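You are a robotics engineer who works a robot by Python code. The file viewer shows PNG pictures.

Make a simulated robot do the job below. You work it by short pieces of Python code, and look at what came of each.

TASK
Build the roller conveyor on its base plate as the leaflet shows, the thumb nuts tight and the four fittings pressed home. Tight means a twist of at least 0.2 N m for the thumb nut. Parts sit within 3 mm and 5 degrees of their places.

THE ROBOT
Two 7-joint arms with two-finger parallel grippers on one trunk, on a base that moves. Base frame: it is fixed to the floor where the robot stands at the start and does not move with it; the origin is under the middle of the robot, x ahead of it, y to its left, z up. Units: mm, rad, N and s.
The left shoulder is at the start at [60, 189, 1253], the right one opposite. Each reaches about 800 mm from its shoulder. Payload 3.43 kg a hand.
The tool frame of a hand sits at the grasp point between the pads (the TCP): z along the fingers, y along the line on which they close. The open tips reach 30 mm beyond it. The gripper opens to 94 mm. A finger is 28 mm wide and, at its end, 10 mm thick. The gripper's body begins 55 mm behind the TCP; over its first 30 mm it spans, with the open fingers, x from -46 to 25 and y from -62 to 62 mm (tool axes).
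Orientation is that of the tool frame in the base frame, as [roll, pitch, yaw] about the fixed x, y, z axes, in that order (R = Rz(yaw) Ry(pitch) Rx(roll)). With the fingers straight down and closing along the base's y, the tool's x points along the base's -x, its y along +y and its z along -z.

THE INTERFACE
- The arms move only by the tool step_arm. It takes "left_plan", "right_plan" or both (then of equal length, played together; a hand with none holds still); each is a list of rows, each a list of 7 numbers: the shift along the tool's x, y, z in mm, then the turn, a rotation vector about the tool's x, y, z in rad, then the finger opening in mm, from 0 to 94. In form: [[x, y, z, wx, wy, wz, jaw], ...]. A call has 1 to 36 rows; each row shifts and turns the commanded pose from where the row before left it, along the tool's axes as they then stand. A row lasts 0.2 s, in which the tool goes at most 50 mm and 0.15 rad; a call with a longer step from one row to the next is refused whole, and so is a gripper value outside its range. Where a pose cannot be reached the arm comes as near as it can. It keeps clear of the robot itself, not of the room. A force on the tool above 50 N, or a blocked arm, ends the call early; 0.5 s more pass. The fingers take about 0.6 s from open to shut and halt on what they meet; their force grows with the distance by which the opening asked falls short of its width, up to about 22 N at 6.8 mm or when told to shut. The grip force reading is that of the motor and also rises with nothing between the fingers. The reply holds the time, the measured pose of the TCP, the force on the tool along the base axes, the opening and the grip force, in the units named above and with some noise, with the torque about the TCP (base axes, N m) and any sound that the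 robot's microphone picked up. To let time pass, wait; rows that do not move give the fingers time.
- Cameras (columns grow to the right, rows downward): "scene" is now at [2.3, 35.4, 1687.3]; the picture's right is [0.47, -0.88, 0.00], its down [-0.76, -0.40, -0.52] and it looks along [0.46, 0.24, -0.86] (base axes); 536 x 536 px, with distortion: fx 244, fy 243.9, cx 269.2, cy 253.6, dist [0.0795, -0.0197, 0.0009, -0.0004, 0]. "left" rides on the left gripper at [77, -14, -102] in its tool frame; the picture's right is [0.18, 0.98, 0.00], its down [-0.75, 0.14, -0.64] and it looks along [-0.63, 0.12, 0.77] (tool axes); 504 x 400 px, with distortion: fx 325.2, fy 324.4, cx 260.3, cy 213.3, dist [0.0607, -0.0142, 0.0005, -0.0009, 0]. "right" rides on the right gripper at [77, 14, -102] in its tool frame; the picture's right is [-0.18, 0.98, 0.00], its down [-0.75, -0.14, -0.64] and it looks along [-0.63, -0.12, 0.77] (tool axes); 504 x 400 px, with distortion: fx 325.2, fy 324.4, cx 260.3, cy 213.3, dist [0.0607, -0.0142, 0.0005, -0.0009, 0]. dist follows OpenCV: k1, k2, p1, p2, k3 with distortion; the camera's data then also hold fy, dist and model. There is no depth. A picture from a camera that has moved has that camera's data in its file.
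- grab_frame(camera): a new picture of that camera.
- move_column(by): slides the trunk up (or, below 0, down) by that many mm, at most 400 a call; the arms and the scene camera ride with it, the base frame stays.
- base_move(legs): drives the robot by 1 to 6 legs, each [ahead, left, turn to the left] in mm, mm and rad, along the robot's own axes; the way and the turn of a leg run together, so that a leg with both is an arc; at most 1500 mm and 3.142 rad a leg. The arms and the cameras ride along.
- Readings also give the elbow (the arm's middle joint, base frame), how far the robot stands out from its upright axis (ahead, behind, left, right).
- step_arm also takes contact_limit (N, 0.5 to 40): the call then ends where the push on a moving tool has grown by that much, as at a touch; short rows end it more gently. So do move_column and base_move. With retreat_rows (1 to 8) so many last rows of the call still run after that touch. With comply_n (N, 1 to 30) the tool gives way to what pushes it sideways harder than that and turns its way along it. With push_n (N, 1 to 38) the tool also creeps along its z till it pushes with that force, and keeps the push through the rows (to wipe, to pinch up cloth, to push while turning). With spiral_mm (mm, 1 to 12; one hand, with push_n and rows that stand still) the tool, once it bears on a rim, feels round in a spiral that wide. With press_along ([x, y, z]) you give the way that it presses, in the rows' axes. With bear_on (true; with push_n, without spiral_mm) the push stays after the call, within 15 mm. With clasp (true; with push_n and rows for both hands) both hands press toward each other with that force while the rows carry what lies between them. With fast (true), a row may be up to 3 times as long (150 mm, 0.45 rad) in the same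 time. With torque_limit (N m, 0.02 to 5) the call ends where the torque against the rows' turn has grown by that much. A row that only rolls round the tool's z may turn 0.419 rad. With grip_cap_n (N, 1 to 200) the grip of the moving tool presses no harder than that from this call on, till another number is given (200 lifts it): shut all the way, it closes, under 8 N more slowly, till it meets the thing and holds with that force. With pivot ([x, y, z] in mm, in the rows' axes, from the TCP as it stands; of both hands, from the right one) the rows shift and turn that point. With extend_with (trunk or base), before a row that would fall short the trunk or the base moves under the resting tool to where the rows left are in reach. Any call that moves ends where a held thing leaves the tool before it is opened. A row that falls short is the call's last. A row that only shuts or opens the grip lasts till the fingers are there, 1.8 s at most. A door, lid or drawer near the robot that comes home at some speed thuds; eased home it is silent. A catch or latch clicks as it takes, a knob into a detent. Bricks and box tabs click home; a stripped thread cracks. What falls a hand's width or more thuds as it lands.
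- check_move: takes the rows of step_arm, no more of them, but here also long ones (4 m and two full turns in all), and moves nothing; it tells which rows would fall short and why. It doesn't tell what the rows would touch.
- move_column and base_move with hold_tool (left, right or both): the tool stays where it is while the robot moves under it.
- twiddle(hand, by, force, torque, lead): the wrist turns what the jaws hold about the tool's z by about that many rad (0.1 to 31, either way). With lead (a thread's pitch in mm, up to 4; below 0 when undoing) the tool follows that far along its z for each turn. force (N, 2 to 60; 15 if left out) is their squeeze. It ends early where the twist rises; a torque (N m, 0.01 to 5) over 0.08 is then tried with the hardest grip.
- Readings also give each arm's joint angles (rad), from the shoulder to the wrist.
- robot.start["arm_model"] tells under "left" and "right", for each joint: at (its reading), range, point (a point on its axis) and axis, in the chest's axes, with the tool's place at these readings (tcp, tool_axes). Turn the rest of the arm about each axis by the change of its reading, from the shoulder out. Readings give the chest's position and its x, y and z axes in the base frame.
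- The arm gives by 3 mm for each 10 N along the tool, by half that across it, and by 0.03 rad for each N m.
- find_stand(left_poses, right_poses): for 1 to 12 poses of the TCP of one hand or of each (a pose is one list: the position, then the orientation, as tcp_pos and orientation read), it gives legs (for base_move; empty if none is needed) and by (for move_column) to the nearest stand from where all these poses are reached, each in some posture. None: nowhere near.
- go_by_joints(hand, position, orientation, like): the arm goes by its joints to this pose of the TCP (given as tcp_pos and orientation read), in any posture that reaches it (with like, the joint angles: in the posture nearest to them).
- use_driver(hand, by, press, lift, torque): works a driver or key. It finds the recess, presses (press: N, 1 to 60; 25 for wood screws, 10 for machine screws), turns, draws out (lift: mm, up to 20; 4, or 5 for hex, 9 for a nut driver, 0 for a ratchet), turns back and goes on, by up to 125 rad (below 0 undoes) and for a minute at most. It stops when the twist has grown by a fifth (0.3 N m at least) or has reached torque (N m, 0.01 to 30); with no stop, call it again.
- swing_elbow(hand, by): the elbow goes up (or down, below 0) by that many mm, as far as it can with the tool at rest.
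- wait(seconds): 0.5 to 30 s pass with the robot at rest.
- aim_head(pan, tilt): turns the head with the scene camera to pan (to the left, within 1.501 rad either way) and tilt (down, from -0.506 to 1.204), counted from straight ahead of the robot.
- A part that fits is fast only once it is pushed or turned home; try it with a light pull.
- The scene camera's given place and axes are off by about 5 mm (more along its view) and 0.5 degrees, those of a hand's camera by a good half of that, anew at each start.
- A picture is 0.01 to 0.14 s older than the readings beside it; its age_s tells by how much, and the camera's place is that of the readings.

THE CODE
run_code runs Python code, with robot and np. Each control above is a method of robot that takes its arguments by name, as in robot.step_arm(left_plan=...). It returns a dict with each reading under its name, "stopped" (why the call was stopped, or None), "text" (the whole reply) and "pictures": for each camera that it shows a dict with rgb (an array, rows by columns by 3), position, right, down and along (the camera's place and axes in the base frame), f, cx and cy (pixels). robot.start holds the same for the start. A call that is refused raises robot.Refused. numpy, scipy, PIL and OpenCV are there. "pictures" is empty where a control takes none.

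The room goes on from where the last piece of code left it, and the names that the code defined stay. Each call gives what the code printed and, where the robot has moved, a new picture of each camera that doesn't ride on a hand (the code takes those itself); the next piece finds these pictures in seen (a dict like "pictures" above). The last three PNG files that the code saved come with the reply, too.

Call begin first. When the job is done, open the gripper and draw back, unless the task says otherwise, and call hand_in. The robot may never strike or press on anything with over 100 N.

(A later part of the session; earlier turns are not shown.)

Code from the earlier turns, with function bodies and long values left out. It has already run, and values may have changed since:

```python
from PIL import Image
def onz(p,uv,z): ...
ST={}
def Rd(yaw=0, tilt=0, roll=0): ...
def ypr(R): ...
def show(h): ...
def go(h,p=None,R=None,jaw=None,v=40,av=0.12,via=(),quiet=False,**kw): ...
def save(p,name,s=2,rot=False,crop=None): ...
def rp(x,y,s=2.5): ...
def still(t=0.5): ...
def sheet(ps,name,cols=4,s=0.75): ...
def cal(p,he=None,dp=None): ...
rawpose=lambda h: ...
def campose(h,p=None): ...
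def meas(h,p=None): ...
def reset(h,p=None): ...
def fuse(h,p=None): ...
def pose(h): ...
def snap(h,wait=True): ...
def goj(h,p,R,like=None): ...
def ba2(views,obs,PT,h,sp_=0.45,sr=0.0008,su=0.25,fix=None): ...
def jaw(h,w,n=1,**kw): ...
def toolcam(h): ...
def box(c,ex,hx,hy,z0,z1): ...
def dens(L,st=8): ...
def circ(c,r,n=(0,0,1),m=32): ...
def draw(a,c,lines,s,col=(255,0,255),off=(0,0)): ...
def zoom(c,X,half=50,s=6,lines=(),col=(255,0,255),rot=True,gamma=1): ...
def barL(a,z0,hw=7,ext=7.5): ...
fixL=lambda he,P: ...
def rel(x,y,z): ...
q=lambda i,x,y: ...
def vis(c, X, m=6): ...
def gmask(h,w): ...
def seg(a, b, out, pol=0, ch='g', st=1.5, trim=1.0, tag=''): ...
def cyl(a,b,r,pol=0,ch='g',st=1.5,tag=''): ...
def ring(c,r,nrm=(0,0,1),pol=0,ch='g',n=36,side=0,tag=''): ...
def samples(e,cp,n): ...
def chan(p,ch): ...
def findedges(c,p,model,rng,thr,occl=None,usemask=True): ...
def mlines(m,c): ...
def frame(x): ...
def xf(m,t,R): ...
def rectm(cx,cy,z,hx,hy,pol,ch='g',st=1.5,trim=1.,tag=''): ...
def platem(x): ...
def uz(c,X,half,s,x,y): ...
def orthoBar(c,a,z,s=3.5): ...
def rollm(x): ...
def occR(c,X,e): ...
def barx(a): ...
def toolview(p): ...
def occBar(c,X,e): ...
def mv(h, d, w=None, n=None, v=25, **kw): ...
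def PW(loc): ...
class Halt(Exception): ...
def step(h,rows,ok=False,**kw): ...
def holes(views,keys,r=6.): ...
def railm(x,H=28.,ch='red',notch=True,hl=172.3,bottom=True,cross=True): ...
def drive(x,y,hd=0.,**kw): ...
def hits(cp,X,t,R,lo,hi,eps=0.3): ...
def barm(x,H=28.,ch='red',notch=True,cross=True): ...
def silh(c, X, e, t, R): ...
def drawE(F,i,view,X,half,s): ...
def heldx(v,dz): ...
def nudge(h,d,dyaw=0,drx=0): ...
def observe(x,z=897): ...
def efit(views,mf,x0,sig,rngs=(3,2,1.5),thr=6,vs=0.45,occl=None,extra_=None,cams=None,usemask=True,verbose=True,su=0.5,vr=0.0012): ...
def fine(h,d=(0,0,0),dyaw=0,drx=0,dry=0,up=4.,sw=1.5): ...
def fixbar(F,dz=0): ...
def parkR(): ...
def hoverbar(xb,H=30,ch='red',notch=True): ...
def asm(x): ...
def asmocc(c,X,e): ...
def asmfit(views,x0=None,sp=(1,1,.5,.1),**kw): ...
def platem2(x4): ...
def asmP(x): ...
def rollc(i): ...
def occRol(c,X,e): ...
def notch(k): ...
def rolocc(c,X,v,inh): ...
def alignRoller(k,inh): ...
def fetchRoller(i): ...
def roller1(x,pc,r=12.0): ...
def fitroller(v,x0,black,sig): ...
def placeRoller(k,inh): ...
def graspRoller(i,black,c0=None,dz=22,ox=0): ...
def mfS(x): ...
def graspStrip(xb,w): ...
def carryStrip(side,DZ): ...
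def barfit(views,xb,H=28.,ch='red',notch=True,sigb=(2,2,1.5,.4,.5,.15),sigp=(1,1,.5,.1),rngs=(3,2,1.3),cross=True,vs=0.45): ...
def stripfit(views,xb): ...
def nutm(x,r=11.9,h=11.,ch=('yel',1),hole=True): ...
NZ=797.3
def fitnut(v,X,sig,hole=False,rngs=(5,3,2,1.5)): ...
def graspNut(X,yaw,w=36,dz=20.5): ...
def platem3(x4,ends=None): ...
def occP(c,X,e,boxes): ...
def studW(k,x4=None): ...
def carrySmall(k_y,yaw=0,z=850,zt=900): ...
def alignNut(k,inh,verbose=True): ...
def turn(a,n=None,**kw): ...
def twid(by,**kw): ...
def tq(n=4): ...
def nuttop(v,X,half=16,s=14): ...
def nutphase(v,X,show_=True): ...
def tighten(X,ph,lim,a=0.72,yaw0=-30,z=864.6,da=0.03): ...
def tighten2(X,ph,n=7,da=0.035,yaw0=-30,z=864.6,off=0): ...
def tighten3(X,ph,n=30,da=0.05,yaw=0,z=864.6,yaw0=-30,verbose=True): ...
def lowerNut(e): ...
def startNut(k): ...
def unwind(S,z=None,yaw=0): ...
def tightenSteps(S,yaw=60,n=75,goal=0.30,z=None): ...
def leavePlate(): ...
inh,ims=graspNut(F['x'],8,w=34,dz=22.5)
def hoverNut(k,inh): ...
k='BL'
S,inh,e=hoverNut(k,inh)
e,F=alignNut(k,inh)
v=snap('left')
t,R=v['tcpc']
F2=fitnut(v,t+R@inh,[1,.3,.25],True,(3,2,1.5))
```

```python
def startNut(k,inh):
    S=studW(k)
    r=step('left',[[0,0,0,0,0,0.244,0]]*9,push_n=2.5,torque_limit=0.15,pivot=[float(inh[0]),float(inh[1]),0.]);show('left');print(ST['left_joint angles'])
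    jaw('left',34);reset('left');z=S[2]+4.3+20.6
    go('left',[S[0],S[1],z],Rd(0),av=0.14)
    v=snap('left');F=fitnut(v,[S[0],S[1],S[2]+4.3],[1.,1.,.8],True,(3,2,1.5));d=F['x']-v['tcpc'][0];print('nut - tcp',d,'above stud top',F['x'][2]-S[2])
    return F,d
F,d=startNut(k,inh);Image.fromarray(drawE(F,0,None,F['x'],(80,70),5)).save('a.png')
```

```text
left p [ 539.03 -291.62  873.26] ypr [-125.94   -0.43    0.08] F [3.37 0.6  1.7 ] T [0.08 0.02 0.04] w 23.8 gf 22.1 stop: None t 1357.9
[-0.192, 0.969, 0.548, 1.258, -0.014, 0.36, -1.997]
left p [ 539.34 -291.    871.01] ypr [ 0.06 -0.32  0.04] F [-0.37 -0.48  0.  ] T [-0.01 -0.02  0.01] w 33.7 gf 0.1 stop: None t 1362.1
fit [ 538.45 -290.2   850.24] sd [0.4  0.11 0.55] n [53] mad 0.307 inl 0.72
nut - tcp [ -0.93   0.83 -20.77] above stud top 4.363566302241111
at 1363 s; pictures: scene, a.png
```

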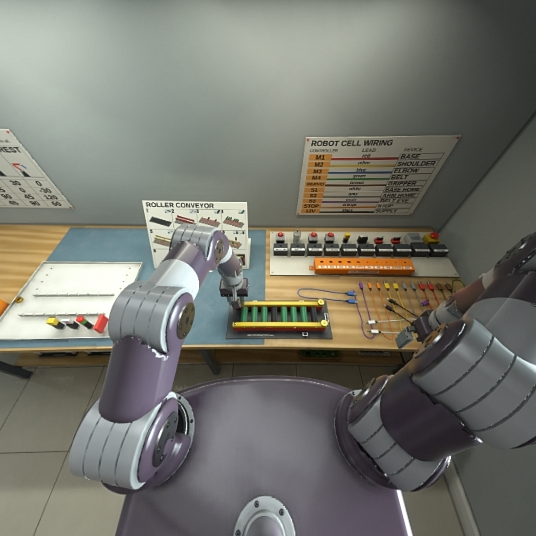

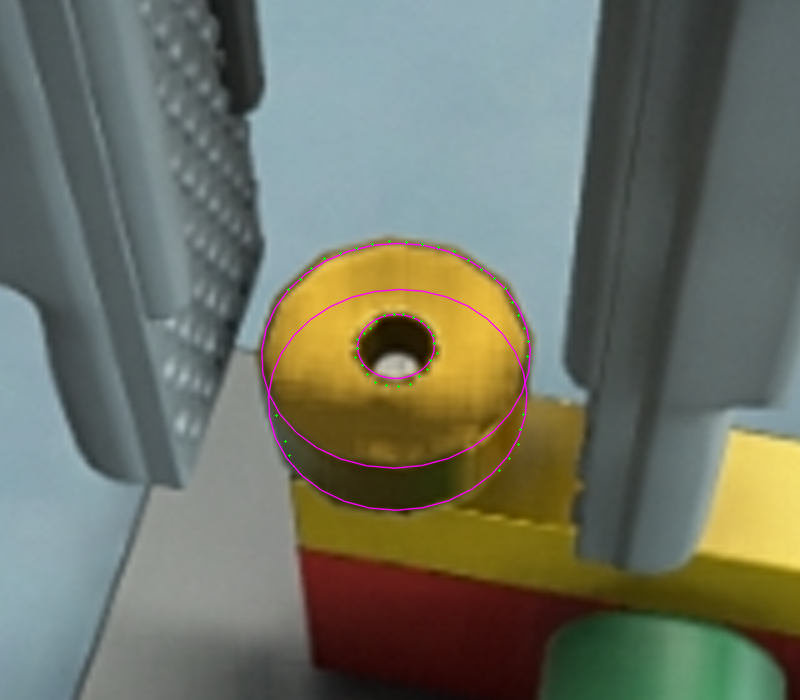

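```python
def runDown(k,d):
    S=studW(k);mv('left',[d[0],d[1],d[2]+20.5])
    r=twid(22,force=15,torque=0.25,lead=1.0);print(r['text'][r['text'].find('head pan'):])
    unwind(S,S[2]+21.2)
    v=snap('left');F=fitnut(v,S+[0,0,.6],[.7,.7,.8],True,(3,2,1.5));print(F['x']-S,F['x']-v['tcpc'][0])
    Image.fromarray(drawE(F,0,None,F['x'],(80,70),5)).save('a.png')
runDown(k,d)
```

```text
>> fingers rolled: 21.642 | strokes: 8
left p [ 539.77 -290.11  868.3 ] ypr [-161.05    0.69   -0.51] F [-0.15 -0.71 -0.3 ] T [0.05 0.01 0.02] w 38.9 gf 0.2 stop: None t 1428.9
[-0.187, 0.972, 0.593, 1.183, 0.0, 0.405, -2.628]
head pan, tilt: [0.002, 0.902]
fingers rolled: 21.642
strokes: 8
left p [ 538.09 -290.89  866.94] ypr [ 0.08 -0.14  0.08] F [-0.39  0.77 -0.3 ] T [-0.01 -0.    0.03] w 34.6 gf 0.1 stop: None t 1433.5
fit [ 538.08 -290.61  846.45] sd [0.34 0.09 0.46] n [60] mad 0.308 inl 0.72
[-0.59 -0.22  0.58] [  0.01   0.3  -20.48]
at 1434 s; pictures: scene, a.png
```

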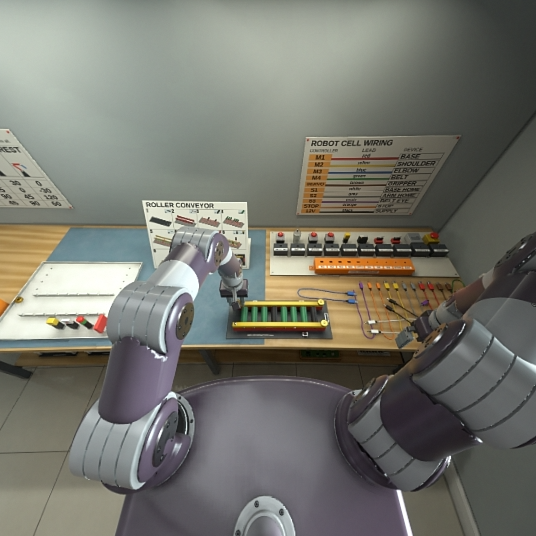

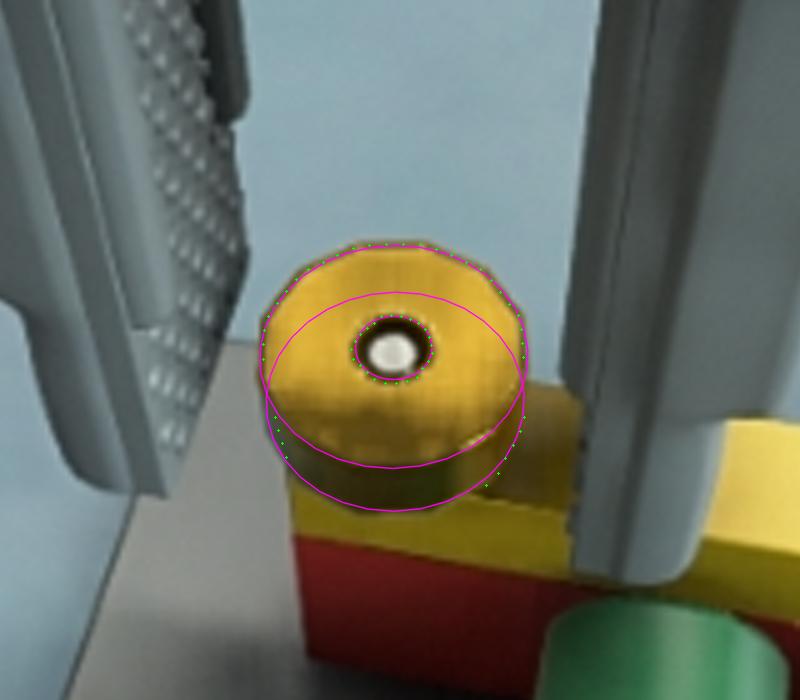

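```python
ok=tightenSteps(S,yaw=75);unwind(S,S[2]+21)
v=snap('left');F=fitnut(v,S+[0,0,.6],[.7,.7,.8],True,(3,2,1.5));print(F['x']-S);Image.fromarray(drawE(F,0,None,F['x'],(80,70),5)).save('a.png')
```

```text
fit [ 538.7  -291.12  846.23] sd [0.06 0.2  0.26] n [71] mad 0.434 inl 0.62
nut - tcp [ -0.55  -0.49 -20.72]
w 23.7 [-0.22, -0.28, -0.27]
   (pose re-synced)
5 -0.03 w23.5 f1 | 10 -0.04 w23.1 f2 | 15 0.00 w22.5 f2 | 21 0.03 w22.5 f2 | 26 0.04 w22.5 f1 | 31 0.02 w22.5 f1 | 36 0.06 w22.5 f2 | 41 0.02 w22.5 f1 | 46 0.04 w22.5 f2 | 52 0.03 w22.5 f1 | 57 0.06 w22.5 f2 | 62 0.07 w22.5 f2 | 67 0.06 w22.5 f1 | 72 0.07 w22.5 f1 | 77 0.06 w22.5 f1 | 83 0.06 w22.5 f2 | 88 0.09 w22.5 f1 | 93 0.07 w22.5 f5 | 98 0.10 w22.5 f5 | 103 0.11 w22.5 f5 | 108 0.13 w22.5 f4 | 111 0.09 w22.5 f5 | 114 0.12 w22.5 f5 | 117 0.08 w22.5 f5 | 122 0.16 w22.5 f5 | 125 0.16 w22.7 f4 | 128 0.12 w22.4 f4 | 131 0.18 w22.4 f5 | 133 0.13 w22.4 f5 | 136 0.16 w22.4 f4 | 139 0.14 w22.4 f5 | 142 0.19 w22.4 f4 | 145 0.21 w22.4 f5 | 148 0.14 w22.4 f5 | 151 0.16 w22.4 f4 | 154 0.17 w22.4 f5 | 156 0.17 w22.4 f5 | 159 0.09 w22.4 f5 | 162 0.22 w22.4 f4 | 165 0.21 w22.4 f5 | 168 0.17 w22.5 f5 | 171 0.23 w22.4 f5 | 174 0.20 w22.6 f5 | 176 0.14 w22.6 f5 | 179 0.21 w22.6 f3 | 182 0.22 w22.6 f4 | 185 0.25 w22.6 f4 | 188 0.19 w22.6 f6 | 191 0.25 w22.6 f4 | 194 0.25 w22.6 f4 | 197 0.20 w22.6 f2 | 199 0.29 w22.6 f4 | 202 0.23 w22.6 f2 | 205 0.22 w22.6 f5 | 208 0.26 w22.6 f2 | 211 0.24 w22.6 f6 | 214 0.19 w22.6 f2 | 217 0.17 w22.6 f3 | 219 0.14 w22.6 f2 | 222 0.18 w22.6 f1 | 225 0.28 w22.6 f2 | 228 0.28 w22.6 f3 | 231 0.31 w22.6 f4 | 234 0.22 w22.6 f4
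done False []
left p [ 538.31 -289.85  868.7 ] ypr [ 0.2  -0.21 -0.09] F [ 0.4 -0.1  0. ] T [ 0.02 -0.    0.02] w 34.8 gf 0.0 stop: None t 1478.9
fit [ 538.69 -291.04  846.25] sd [0.34 0.09 0.48] n [58] mad 0.242 inl 0.84
[ 0.03 -0.65  0.37]
at 1479 s; pictures: scene, a.png
```

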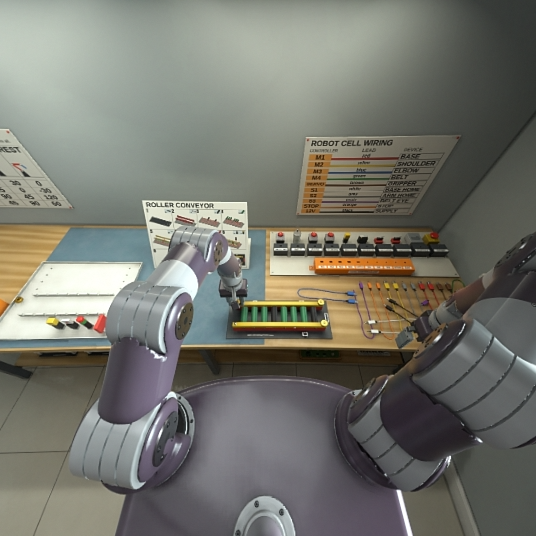

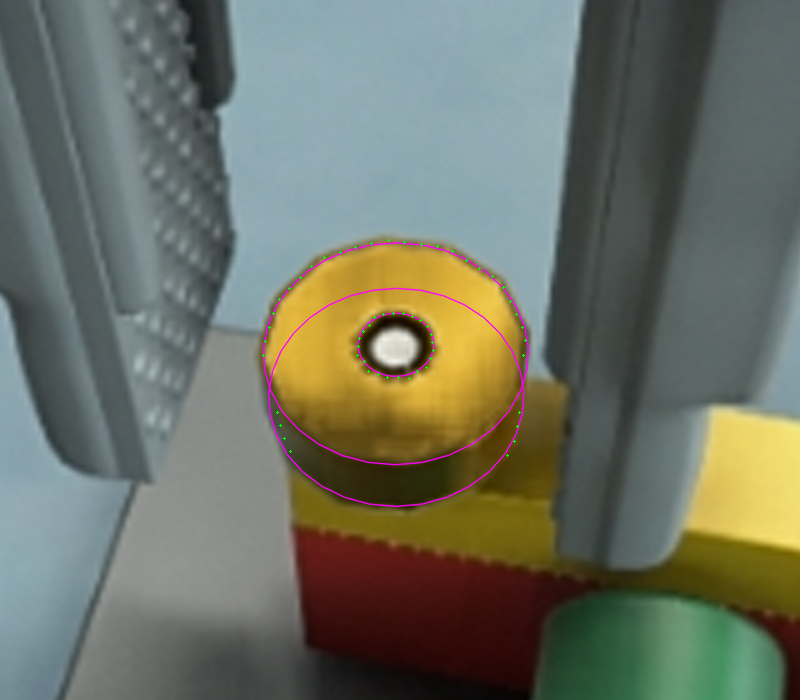

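```python
ok=tightenSteps(S,yaw=20,n=32);unwind(S,S[2]+21)
```

```text
fit [ 538.84 -290.86  846.33] sd [0.18 0.12 0.27] n [59] mad 0.407 inl 0.75
nut - tcp [  0.1   -0.9  -20.39]
w 22.9 [0.47, -0.41, 2.56]
   (pose re-synced)
   (pose re-synced)
   (pose re-synced)
   (pose re-synced)
   (pose re-synced)
5 0.29 w23.2 f3 | 8 0.27 w23.3 f3 | 11 0.24 w23.8 f2 | 14 0.23 w23.8 f3 | 17 0.16 w24.1 f3 | 19 0.14 w23.9 f1 | 22 0.12 w23.9 f2 | 25 0.07 w24.1 f1 | 28 0.07 w23.9 f1 | 33 0.04 w23.5 f0 | 38 -0.03 w22.9 f1 | 44 0.19 w22.5 f2 | 46 0.24 w22.5 f1 | 49 0.34 w22.5 f2 | 52 0.26 w22.5 f2 | 55 0.34 w22.5 f1 | 58 0.35 w22.5 f2
done True []
left p [ 538.79 -290.    867.38] ypr [ 0.09  0.12 -0.07] F [-0.   -0.22 -0.1 ] T [0.   0.02 0.03] w 34.3 gf 0.1 stop: None t 1492.7
at 1493 s; pictures: scene
```

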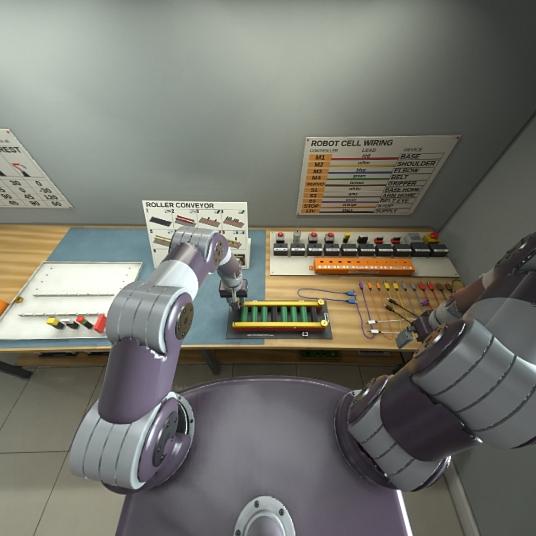

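```python
leavePlate();drive(125,310)
go('left',(588.6,559.85,900),Rd(90),jaw=36,via=[((560,550,930),Rd(90))]);print(ST['left_joint angles'])
v=snap('left');save(v,'a.png',2.5,True)
F=fitnut(v,np.array([588.6,559.85,NZ]),[4,4,.1],True,(8,5,3,2,1.5));print(F['x']);Image.fromarray(drawE(F,0,None,F['x'],(80,70),5)).save('b.png')
```

```text
base [123.87 312.49] -0.34 None 1499.8
   (pose re-synced)
left p [589.9  560.48 897.65] ypr [90.   -0.09  0.15] F [ 0.17 -0.32  0.2 ] T [-0.05  0.01  0.  ] w 36.3 gf 0.0 stop: None t 1503.5
[0.152, 0.833, 0.632, 1.309, 0.002, 0.368, 1.419]
fit [588.78 560.15 797.29] sd [0.07 0.08 0.1 ] n [72] mad 0.229 inl 0.83
[588.78 560.15 797.29]
at 1504 s; pictures: scene, a.png, b.png
```

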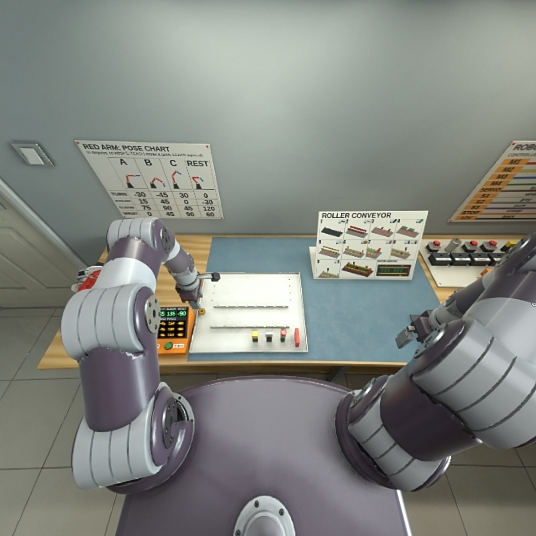

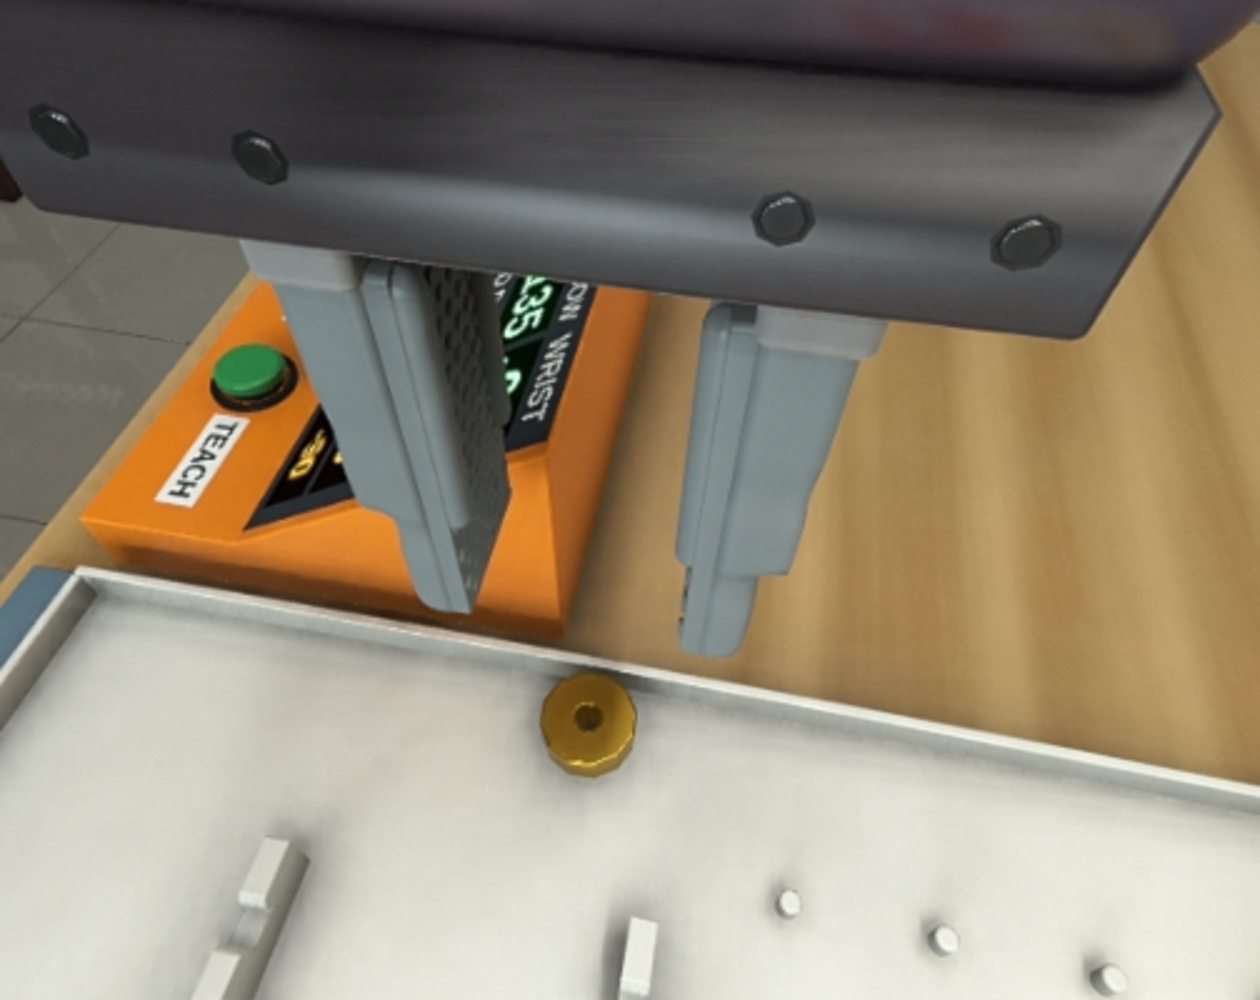

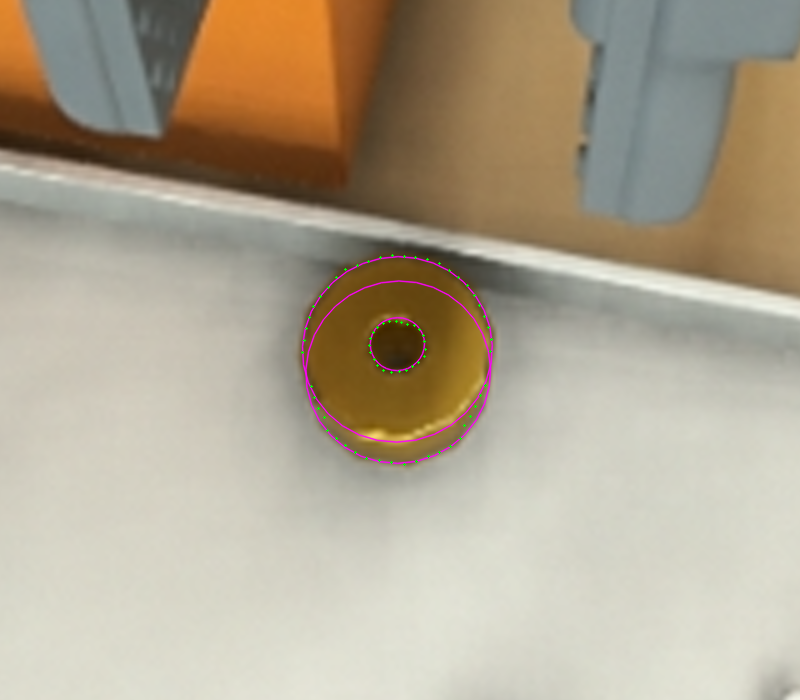

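```python
cv_=cal(v)
B=onz(cv_,rp(563,637),779.5);print('bottom corner',B)
for z in [820,830,840,850,860,870]: print(z,onz(cv_,rp(548,445),z),onz(cv_,rp(647,297),z))
print('rim',onz(cv_,rp(480,640),793.5),onz(cv_,rp(700,682),793.5),onz(cv_,rp(700,700),784.3))
```

```text
bottom corner [574.62 589.71 779.5 ]
820 [562.9 628.7 820. ] [580.56 700.63 820.  ]
830 [565.45 620.35 830.  ] [582.12 688.25 830.  ]
840 [568. 612. 840.] [583.68 675.88 840.  ]
850 [570.54 603.65 850.  ] [585.24 663.5  850.  ]
860 [573.09 595.3  860.  ] [586.8  651.13 860.  ]
870 [575.64 586.95 870.  ] [588.35 638.75 870.  ]
rim [554.43 577.49 793.5 ] [615.66 576.71 793.5 ] [616.57 575.86 784.3 ]
at 1504 s; pictures: none, as the robot has not moved
```

```python
def graspNut2(X,yaw,off=(0,0),w=36,dz=20.5):
    X=np.r_[X[:2],NZ];o=np.r_[off,0]
    go('left',X+o+[0,0,42],Rd(yaw),jaw=w,via=[(X+o+[0,0,110],Rd(yaw))],v=15)
    for it in range(2):
        v=snap('left');F=fitnut(v,X,[3,3,.1],True);d=F['x'][:3]-v['tcpc'][0]+o;print('nut - tcp',d);assert np.abs(d[:2]).max()<4
        mv('left',[d[0],d[1],d[2]+34 if it==0 else -2]);X=F['x'].copy();X[2]=NZ
    im=drawE(F,0,None,X,(60,60),4)
    r=mv('left',[0,0,d[2]+2+dz],v=2.5,contact_limit=3)
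    if r['stopped']: show('left');raise Halt('touch')
    jaw('left',0);still();show('left');assert 21<ST['left_gripper_width']<26
    z0=pose('left')[0][2]
    mv('left',[0,0,8],v=3);mv('left',[0,0,22],v=8);v=snap('left');show('left')
    t,R=v['tcpc'];F2=fitnut(v,t+R@[0,0,z0-NZ]-o,[2,.3,.25],True,(3,2,1.5));inh=R.T@(F2['x']-t);print('in hand',inh)
    return inh,[im,drawE(F2,0,None,F2['x'],(60,60),4)]
Xn=F['x'].copy()
go('left',(588,520,940),Rd(-90),via=[((588,520,940),Rd(90)),((588,520,940),Rd(0))])
inh,ims=graspNut2(Xn,-90,off=(0,-2));sheet(ims,'a.png',2,1)
```

```text
(pose re-synced)
left p [586.94 519.33 942.16] ypr [-90.29  -0.19   0.31] F [ 0.39 -0.55 -0.1 ] T [-0.02 -0.01  0.01] w 36.3 gf 0.1 stop: None t 1510.3
left p [588.47 557.97 838.97] ypr [-89.84  -0.02  -0.04] F [ 0.54 -0.06  0.1 ] T [ 0.01  0.02 -0.01] w 36.3 gf 0.0 stop: None t 1512.6
fit [588.13 559.77 797.31] sd [0.08 0.09 0.1 ] n [69] mad 0.349 inl 0.68
nut - tcp [ -0.29  -0.03 -41.59]
fit [588.27 559.41 797.31] sd [0.08 0.09 0.1 ] n [66] mad 0.318 inl 0.68
nut - tcp [  0.08  -0.26 -33.73]
left p [588.38 557.62 817.87] ypr [-89.74  -0.06  -0.11] F [ 1.07 -0.11  0.3 ] T [-0.   -0.01 -0.01] w 23.4 gf 21.7 stop: None t 1517.2
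left p [588.38 557.63 848.06] ypr [-89.66  -0.07  -0.16] F [ 0.27  0.08 -1.2 ] T [0.02 0.02 0.02] w 23.4 gf 21.9 stop: None t 1519.6
fit [588.27 559.95 827.58] sd [0.09 0.14 0.21] n [46] mad 0.319 inl 0.78
in hand [ 2.41 -0.19 20.57]
at 1520 s; pictures: scene, a.png
```

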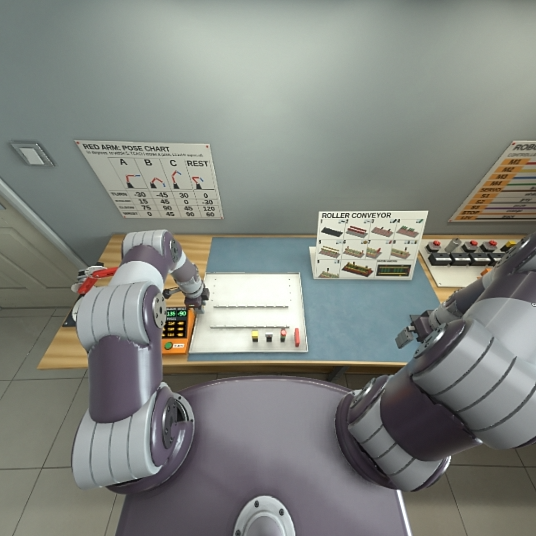

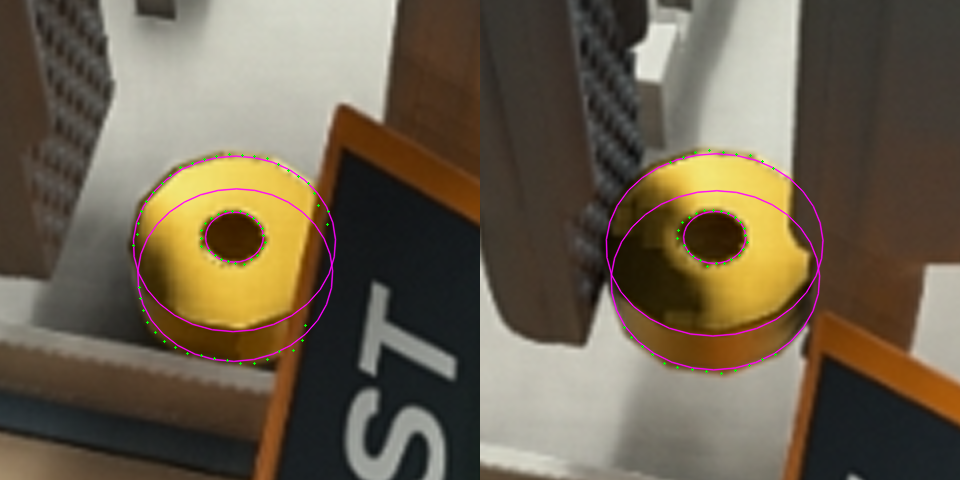

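```python
go('left',(592,470,850),Rd(-90),v=12,quiet=True);go('left',(592,470,850),Rd(0),av=0.1)
drive(120,-100)
k='FL';S,inh,e=hoverNut(k,inh)
```

```text
left p [592.29 469.16 850.31] ypr [-0.11  0.03  0.04] F [-0.45 -0.21 -1.1 ] T [0.02 0.04 0.02] w 23.4 gf 21.6 stop: None t 1525.2
base [ 124.15 -101.6 ] 0.29 None 1528.8
base [  60.5 -407.5] 0.4 None 1534.0
left p [ 457.03 -290.56  903.39] ypr [ 0.05 -0.01 -0.01] F [0.24 0.67 0.3 ] T [0. 0. 0.] w 23.4 gf 21.8 stop: None t 1537.9
fit [ 454.5  -290.74  883.  ] sd [0.17 0.1  0.24] n [43] mad 0.423 inl 0.58
in hand [ 2.41 -0.19 20.57] [ 2.47 -0.16 20.43]
fit [ 496.86 -452.89  788.93    0.14] sd [0.6  0.15 0.46 0.1 ] n [29] mad 0.09 inl 0.86
stud - nut bottom [ -0.08  -0.3  -24.08]
fit [ 497.05 -453.09  788.91    0.14] sd [0.6  0.17 0.47 0.1 ] n [17] mad 0.028 inl 1.0
stud - nut bottom [  0.44  -0.5  -10.87]
left p [ 456.82 -290.7   890.2 ] ypr [ 0.08  0.03 -0.01] F [-0.35  0.19 -0.6 ] T [0. 0. 0.] w 23.4 gf 22.2 stop: None t 1539.9
at 1540 s; pictures: scene, a.png
```

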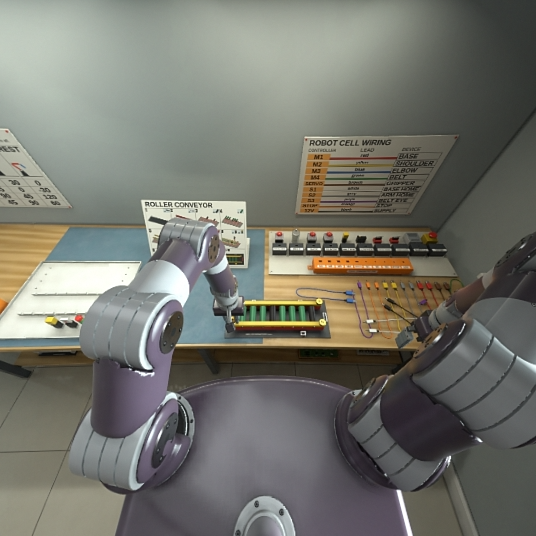

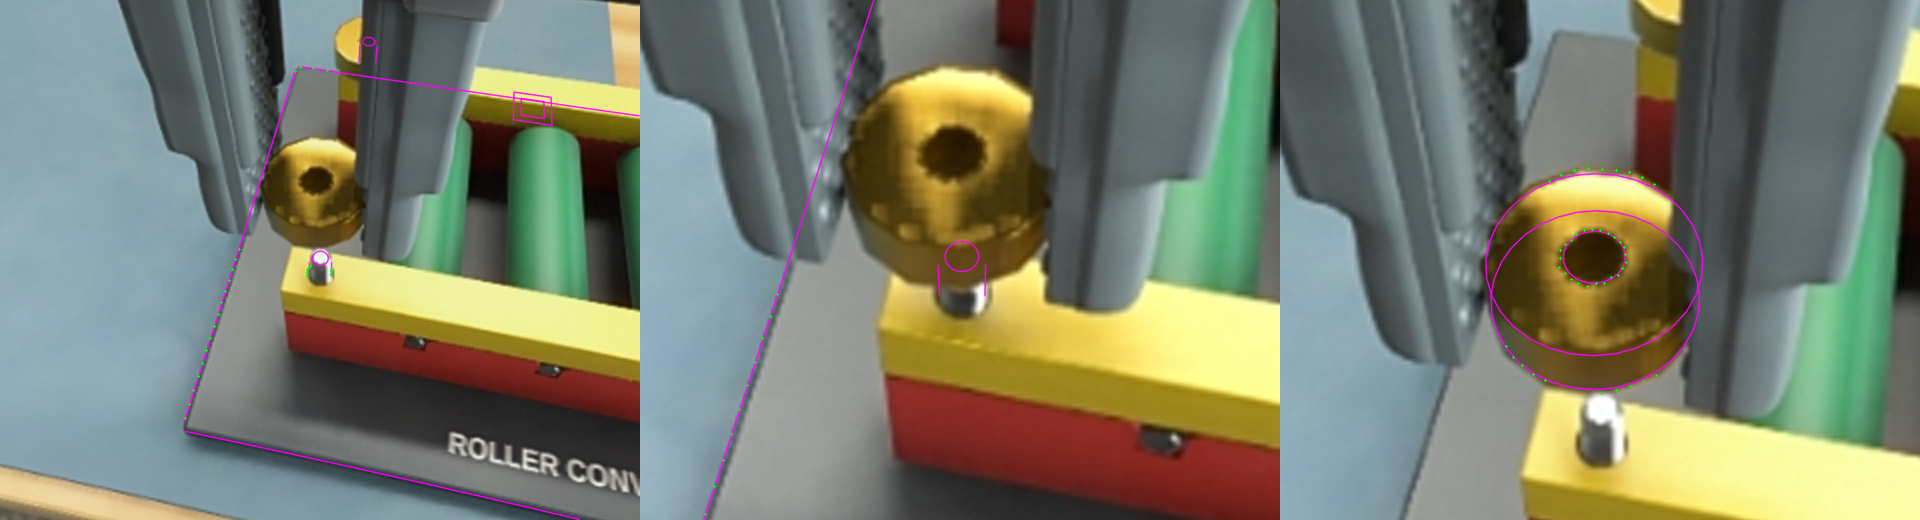

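```python
e[0]*=0.4
d=lowerNut(e)
v=snap('left');t,R=v['tcpc'];F2=fitnut(v,t+R@inh,[1,.3,.25],True,(3,2,1.5));print('in hand',R.T@(F2['x']-t))
Image.fromarray(drawE(F2,0,None,F2['x'],(80,70),5)).save('a.png')
```

```text
>> stopped in row 6 (left hand): the force on the tool changed by as much as was asked; the commanded pose now lies on the row's line, as far along as the tool got
left p [ 457.1  -291.02  871.11] ypr [0.   0.13 0.09] F [ 0.47 -0.82 -1.5 ] T [ 0.02 -0.03  0.05] w 23.3 gf 21.9 stop: None t 1544.9
depth on stud 8.217514614232414 stopped in row 6 (left hand): the force on the tool changed by as much as was asked; the commanded pose now lies on the row's line, as far along as the tool got [0.56, -0.44, -1.19]
fit [ 454.62 -291.16  850.65] sd [0.18 0.09 0.24] n [31] mad 0.256 inl 0.77
in hand [ 2.52 -0.17 20.45]
at 1545 s; pictures: scene, a.png
```

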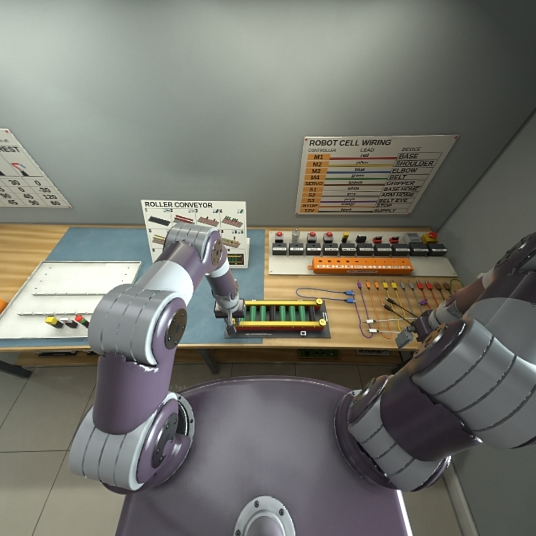

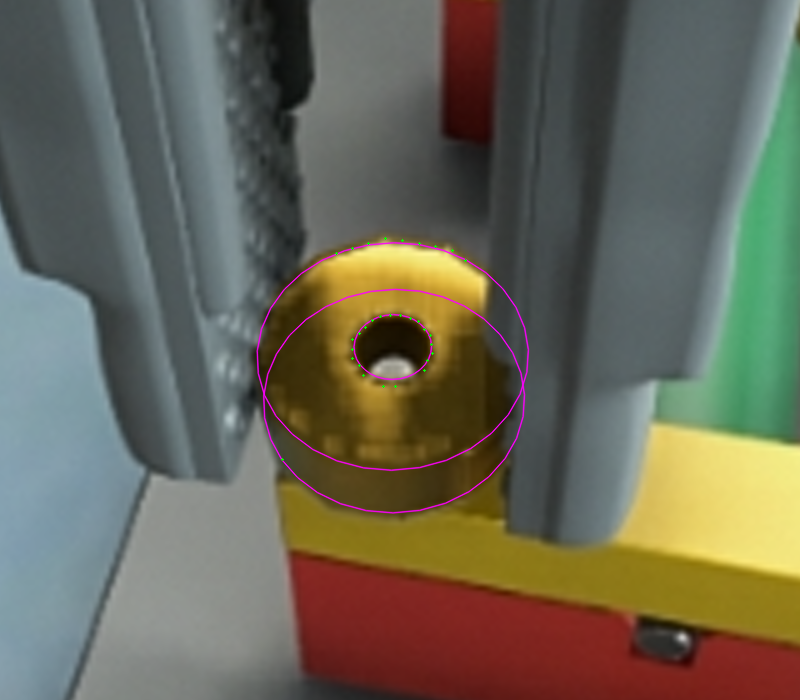

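```python
F,d=startNut(k,inh);Image.fromarray(drawE(F,0,None,F['x'],(80,70),5)).save('b.png')
assert np.abs(d[:2]).max()<2.5 and 3<F['x'][2]-S[2]<5.5
runDown(k,d)
```

```text
left p [ 453.25 -292.26  869.89] ypr [-126.2     0.08   -0.22] F [-1.49 -0.68 -0.9 ] T [ 0.    0.   -0.01] w 22.6 gf 21.9 stop: None t 1547.7
[-0.222, 0.771, 0.77, 1.464, 0.005, 0.138, -1.993]
left p [ 454.65 -291.02  871.13] ypr [ 0.26 -0.09  0.11] F [-0.19 -0.35 -0.4 ] T [-0.03  0.01  0.01] w 34.5 gf 0.1 stop: None t 1552.2
fit [ 454.81 -290.94  850.68] sd [0.38 0.1  0.51] n [57] mad 0.43 inl 0.54
nut - tcp [  0.15  -0.   -20.64] above stud top 4.814959907541493
  >> fingers rolled: 21.642 | strokes: 8
left p [ 454.59 -290.79  868.49] ypr [-160.99   -0.16   -0.37] F [-0.49  0.14  1.2 ] T [-0.02 -0.02  0.03] w 37.8 gf 0.1 stop: None t 1620.0
[-0.218, 0.827, 0.677, 1.527, -0.054, 0.108, -2.543]
head pan, tilt: [0.002, 0.902]
fingers rolled: 21.642
strokes: 8
   (pose re-synced)
left p [ 454.58 -291.61  867.16] ypr [ 0.43 -0.09 -0.27] F [-0.27  0.14 -0.7 ] T [-0.   -0.01 -0.01] w 34.6 gf 0.1 stop: None t 1624.6
fit [ 454.82 -291.52  847.04] sd [0.36 0.1  0.49] n [58] mad 0.433 inl 0.6
[ 0.15 -0.9   1.17] [  0.15   0.03 -20.08]
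at 1625 s; pictures: scene, b.png, a.png
```

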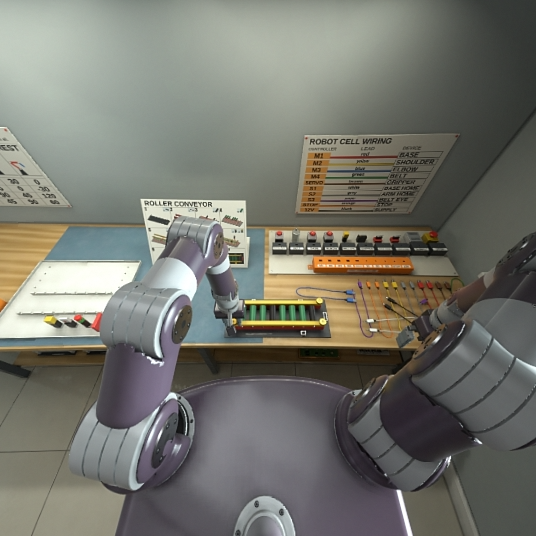

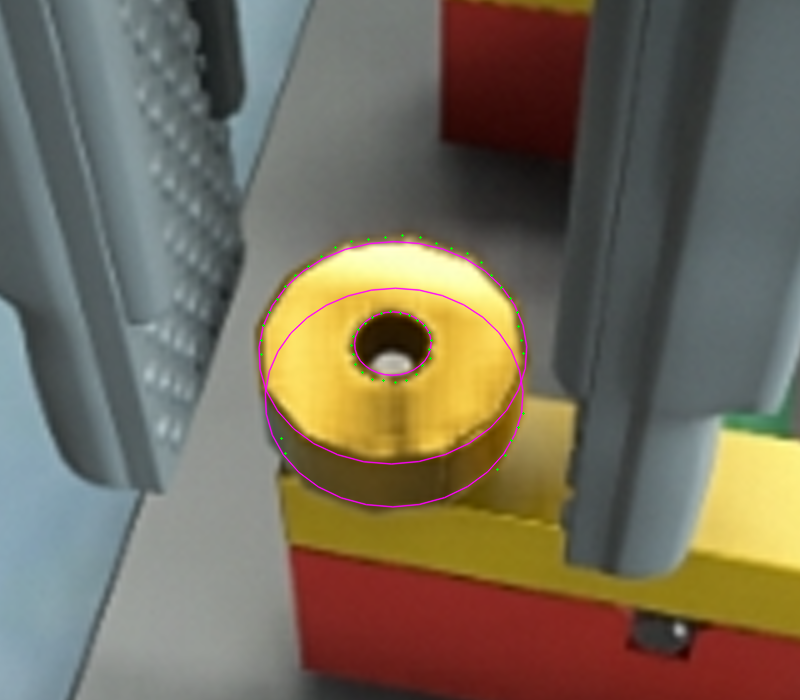

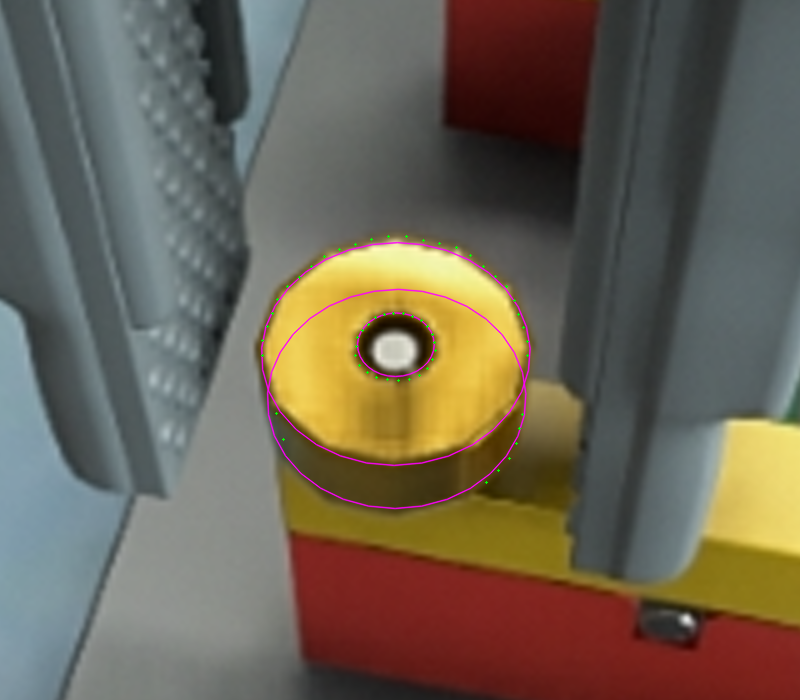

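```python
mv('left',[0,0,40],v=15);drive(5,-470)
S=studW('FL');S[1]-=0.6
go('left',S+[0,0,50],Rd(0),via=[(S+[0,0,62],Rd(0))],v=15);print(ST['left_joint angles'])
v=snap('left');F=fitnut(v,S+[0,0,.8],[1.5,1.5,.3],True,(4,3,2,1.5));d=F['x']-v['tcpc'][0];print(d);assert np.abs(d[:2]).max()<2.5
S[:2]=F['x'][:2]
go('left',S+[0,0,21.2],Rd(0),v=10)
ok=tightenSteps(S,yaw=100,n=85);unwind(S,S[2]+21)
```

```text
base [   1.85 -470.3 ] -0.11 None 1628.3
left p [ 454.05 -290.81  895.67] ypr [-0.08 -0.07 -0.1 ] F [-0.36 -0.26  0.  ] T [ 0.02 -0.    0.  ] w 34.6 gf 0.1 stop: None t 1630.1
[-0.019, 0.878, 0.464, 1.538, 0.019, 0.26, 0.0]
fit [ 454.47 -291.01  846.74] sd [0.18 0.09 0.29] n [52] mad 0.497 inl 0.54
[  0.48  -0.41 -48.96]
left p [ 454.63 -291.02  867.13] ypr [-0.09 -0.02 -0.08] F [-0.19 -0.35 -0.7 ] T [ 0.02 -0.    0.05] w 34.6 gf 0.0 stop: None t 1631.6
   (pose re-synced)
fit [ 454.75 -290.25  846.5 ] sd [0.1  0.18 0.26] n [64] mad 0.37 inl 0.67
nut - tcp [ -0.78   0.63 -21.23]
w 23.1 [-0.19, -0.86, -0.17]
5 0.05 w23.1 f2 | 10 0.09 w23.1 f1 | 15 0.04 w23.1 f3 | 21 0.05 w23.1 f3 | 26 0.08 w23.1 f3 | 31 0.09 w23.3 f3 | 36 0.05 w23.3 f1 | 41 0.09 w23.3 f1 | 46 0.13 w23.3 f2 | 49 0.13 w23.3 f2 | 52 0.15 w23.3 f1 | 55 0.14 w23.3 f1 | 58 0.12 w23.3 f2 | 61 0.18 w23.3 f2 | 64 0.12 w23.3 f3 | 66 0.16 w23.3 f1 | 69 0.16 w23.3 f1 | 72 0.15 w23.3 f3 | 75 0.16 w23.3 f3 | 78 0.12 w23.3 f2 | 81 0.18 w23.3 f3 | 84 0.17 w23.3 f2 | 87 0.19 w23.3 f3 | 89 0.17 w23.3 f4 | 92 0.16 w23.3 f4 | 95 0.21 w23.4 f4 | 98 0.19 w23.4 f4 | 101 0.20 w23.4 f3 | 104 0.20 w23.4 f3 | 107 0.20 w23.4 f4 | 109 0.20 w23.4 f3 | 112 0.21 w23.4 f3 | 115 0.18 w23.4 f3 | 118 0.22 w23.4 f3 | 121 0.21 w23.4 f1 | 124 0.24 w23.4 f3 | 127 0.22 w23.4 f2 | 129 0.27 w23.4 f2 | 132 0.25 w23.6 f3 | 135 0.27 w23.6 f2 | 138 0.24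 w23.8 f0 | 141 0.21 w23.9 f1 | 144 0.20 w24.3 f1 | 147 0.14 w24.3 f2 | 150 0.09 w24.3 f3 | 152 0.13 w24.3 f1 | 155 0.07 w23.9 f1 | 158 0.05 w23.8 f1 | 161 0.04 w23.3 f1 | 166 -0.01 w22.7 f2 | 171 0.17 w22.3 f1 | 174 0.24 w22.6 f0 | 177 0.24 w22.3 f1 | 180 0.26 w22.3 f1 | 183 0.25 w22.3 f2 | 186 0.25 w22.3 f1 | 189 0.15 w22.4 f2 | 191 0.24 w22.4 f1 | 194 0.06 w22.4 f1 | 197 0.25 w22.4 f2 | 200 0.28 w22.4 f1 | 203 0.30 w22.4 f2 | 206 0.26 w22.4 f3 | 209 0.24 w22.4 f1 | 211 0.31 w22.4 f2 | 214 0.20 w22.4 f1 | 217 0.21 w22.4 f1 | 220 0.25 w22.4 f2 | 223 0.32 w22.4 f2 | 226 0.29 w22.4 f2 | 229 0.38 w22.4 f2
done True []
left p [ 454.34 -290.52  867.3 ] ypr [0.12 0.19 0.04] F [ 0.09 -0.05  0.1 ] T [-0.02 -0.02 -0.01] w 34.3 gf 0.0 stop: None t 1675.2
at 1675 s; pictures: scene
```

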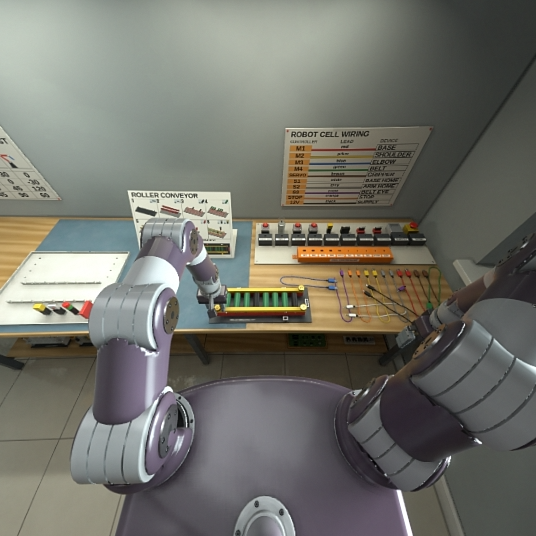

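```python
mv('left',[0,0,45],v=15);drive(50,-520)
def recheck(k):
    S=studW(k);p=pose('left')[0]
    go('left',S+[0,0,50],Rd(0),via=[((p[0],p[1],915),Rd(0)),((S[0],S[1],915),Rd(0))],jaw=35,quiet=True)
    v=snap('left');F=fitnut(v,S+[0,0,.4],[1.5,1.5,.3],True,(4,3,2,1.5));d=F['x']-v['tcpc'][0];print(k,F['x']-S);assert np.abs(d[:2]).max()<2.5
    S[:2]=F['x'][:2];go('left',S+[0,0,21],Rd(0),v=10,quiet=True)
    v=snap('left');F=fitnut(v,S+[0,0,.4],[1,1,.3],True,(3,2,1.5));p0,_=nutphase(v,F['x']);d=F['x']-v['tcpc'][0];mv('left',[d[0],d[1],d[2]+20.4])
    jaw('left',0,grip_cap_n=200);still();y0=ypr(rawpose('left')[1])[0];print('w',ST['left_gripper_width'])
    r=step('left',[[0,0,0,0,0,0.04,0]]*26,torque_limit=0.24);print('hand turned',y0-ypr(rawpose('left')[1])[0],r['stopped'],ST['left_gripper_width'])
    jaw('left',35);unwind(S,S[2]+21)
    v=snap('left');F=fitnut(v,S+[0,0,.4],[1,1,.3],True,(3,2,1.5));p1,_=nutphase(v,F['x']);print('nut turned',(p0-p1+5)%30-5)
    mv('left',[0,0,45],v=15)
recheck('FR');recheck('BR')
```

```text
base [  50.08 -522.51] 0.17 None 1678.3
fit [ 455.9  -615.05  844.3 ] sd [0.21 0.09 0.29] n [53] mad 0.755 inl 0.43
FR [0.38 0.16 0.48]
fit [ 455.24 -614.27  844.31] sd [0.22 0.09 0.28] n [49] mad 0.609 inl 0.47
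phase 1.6 amp 0.55 [-0.17  0.02 11.74]
w 23.9
  >> stopped in row 12 (left hand): the torque grew by the amount asked; the commanded pose is now the measured one
hand turned 22.975607584746022 stopped in row 12 (left hand): the torque grew by the amount asked; the commanded pose is now the measured one 22.6
left p [ 456.46 -615.11  865.15] ypr [0.02 0.07 0.02] F [ 0.63  0.12 -0.4 ] T [-0.01 -0.03  0.  ] w 35.1 gf 0.0 stop: None t 1689.0
fit [ 455.27 -614.82  844.32] sd [0.2  0.08 0.27] n [58] mad 0.59 inl 0.52
phase 29.9 amp 0.53 [-0.14  0.12 11.83]
nut turned 1.7102828356407187
fit [ 539.33 -614.8   844.3 ] sd [0.19 0.08 0.29] n [49] mad 0.335 inl 0.76
BR [-0.19  0.19  0.47]
fit [ 539.13 -614.5   844.24] sd [0.21 0.08 0.27] n [58] mad 0.427 inl 0.79
phase 0.2 amp 0.53 [ 0.35  0.12 12.48]
w 23.3
  >> stopped in row 5 (left hand): the torque grew by the amount asked; the commanded pose is now the measured one
hand turned 7.6776344547530275 stopped in row 5 (left hand): the torque grew by the amount asked; the commanded pose is now the measured one 22.3
left p [ 538.84 -615.19  865.43] ypr [-0.13  0.16  0.03] F [-0.95 -0.29  0.  ] T [0.04 0.03 0.03] w 35.3 gf 0.1 stop: None t 1697.8
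fit [ 538.74 -614.55  844.18] sd [0.21 0.08 0.27] n [59] mad 0.435 inl 0.78
phase 1.9 amp 0.46 [ 0.29  0.05 12.46]
nut turned -1.6741104009125118
at 1699 s; pictures: scene
```

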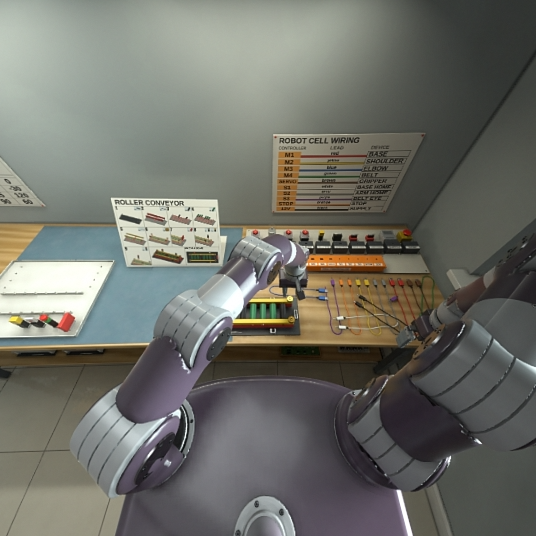

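```python
go('left',rel(440,245,960),Rd(0),jaw=60,quiet=True);drive(20,30)
FV=[]
for p,R in [((500,215,920),Rd(0)),((500,320,920),Rd(0)),((474,160,920),Rd(90)),((474,260,930),Rd(-90))]:
    go('left',p,R,via=[((p[0],p[1],940),R)],quiet=True);FV.append(snap('left'));print(ST['left_joint angles'])
sheet(FV,'a.png',2,1.9)
```

```text
base [28.19 32.05] -0.34 None 1705.7
[-0.01, 0.813, 0.513, 1.431, 0.005, 0.382, 0.009]
[0.239, 0.84, 0.496, 1.389, 0.0, 0.415, -0.229]
[-0.154, 0.756, 0.567, 1.497, -0.007, 0.318, 1.737]
  >> left hand out of reach, approached as far as the arm can: row 14 (row 14: joint 7 at its end (1 is at the shoulder); short by 3.0 mm and 0.122 rad)
   (pose re-synced)
left p [472.74 209.35 929.47] ypr [176.38  -0.44   1.3 ] F [ 0.13 -0.18 -0.3 ] T [-0.01 -0.    0.03] w 60.4 gf 0.1 stop: None t 1716.7
Traceback (most recent call last):
  File "code152", line 4, in <module>
    go('left',p,R,via=[((p[0],p[1],940),R)],quiet=True);FV.append(snap('left'));print(ST['left_joint angles'])
    ~~^^^^^^^^^^^^^^^^^^^^^^^^^^^^^^^^^^^^^^^^^^^^^^^^^
  File "code4", line 54, in go
    r=step(h,rows[i:i+36],**kw)
  File "code44", line 11, in step
    if 'out of reach' in r['text'] and not ok: show(h);raise Halt('reach')
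                                                       ^^^^^^^^^^^^^^^^^^^
Halt: reach
at 1717 s; pictures: scene
```

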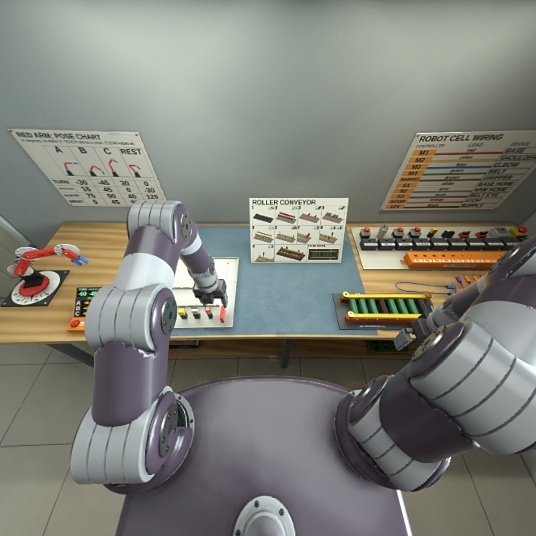

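```python
reset('left')
go('left',(450,300,925),Rd(160),quiet=True);FV.append(snap('left'))
go('left',(450,210,920),Rd(160),quiet=True);FV.append(snap('left'))
go('left',(474,260,930),Rd(-90),via=[((474,230,940),Rd(80)),((474,240,940),Rd(0))],quiet=True);FV.append(snap('left'))
sheet(FV[:4],'a.png',2,1.9);sheet(FV[4:],'b.png',2,1.9)
```

```text
at 1729 s; pictures: scene, a.png, b.png
```

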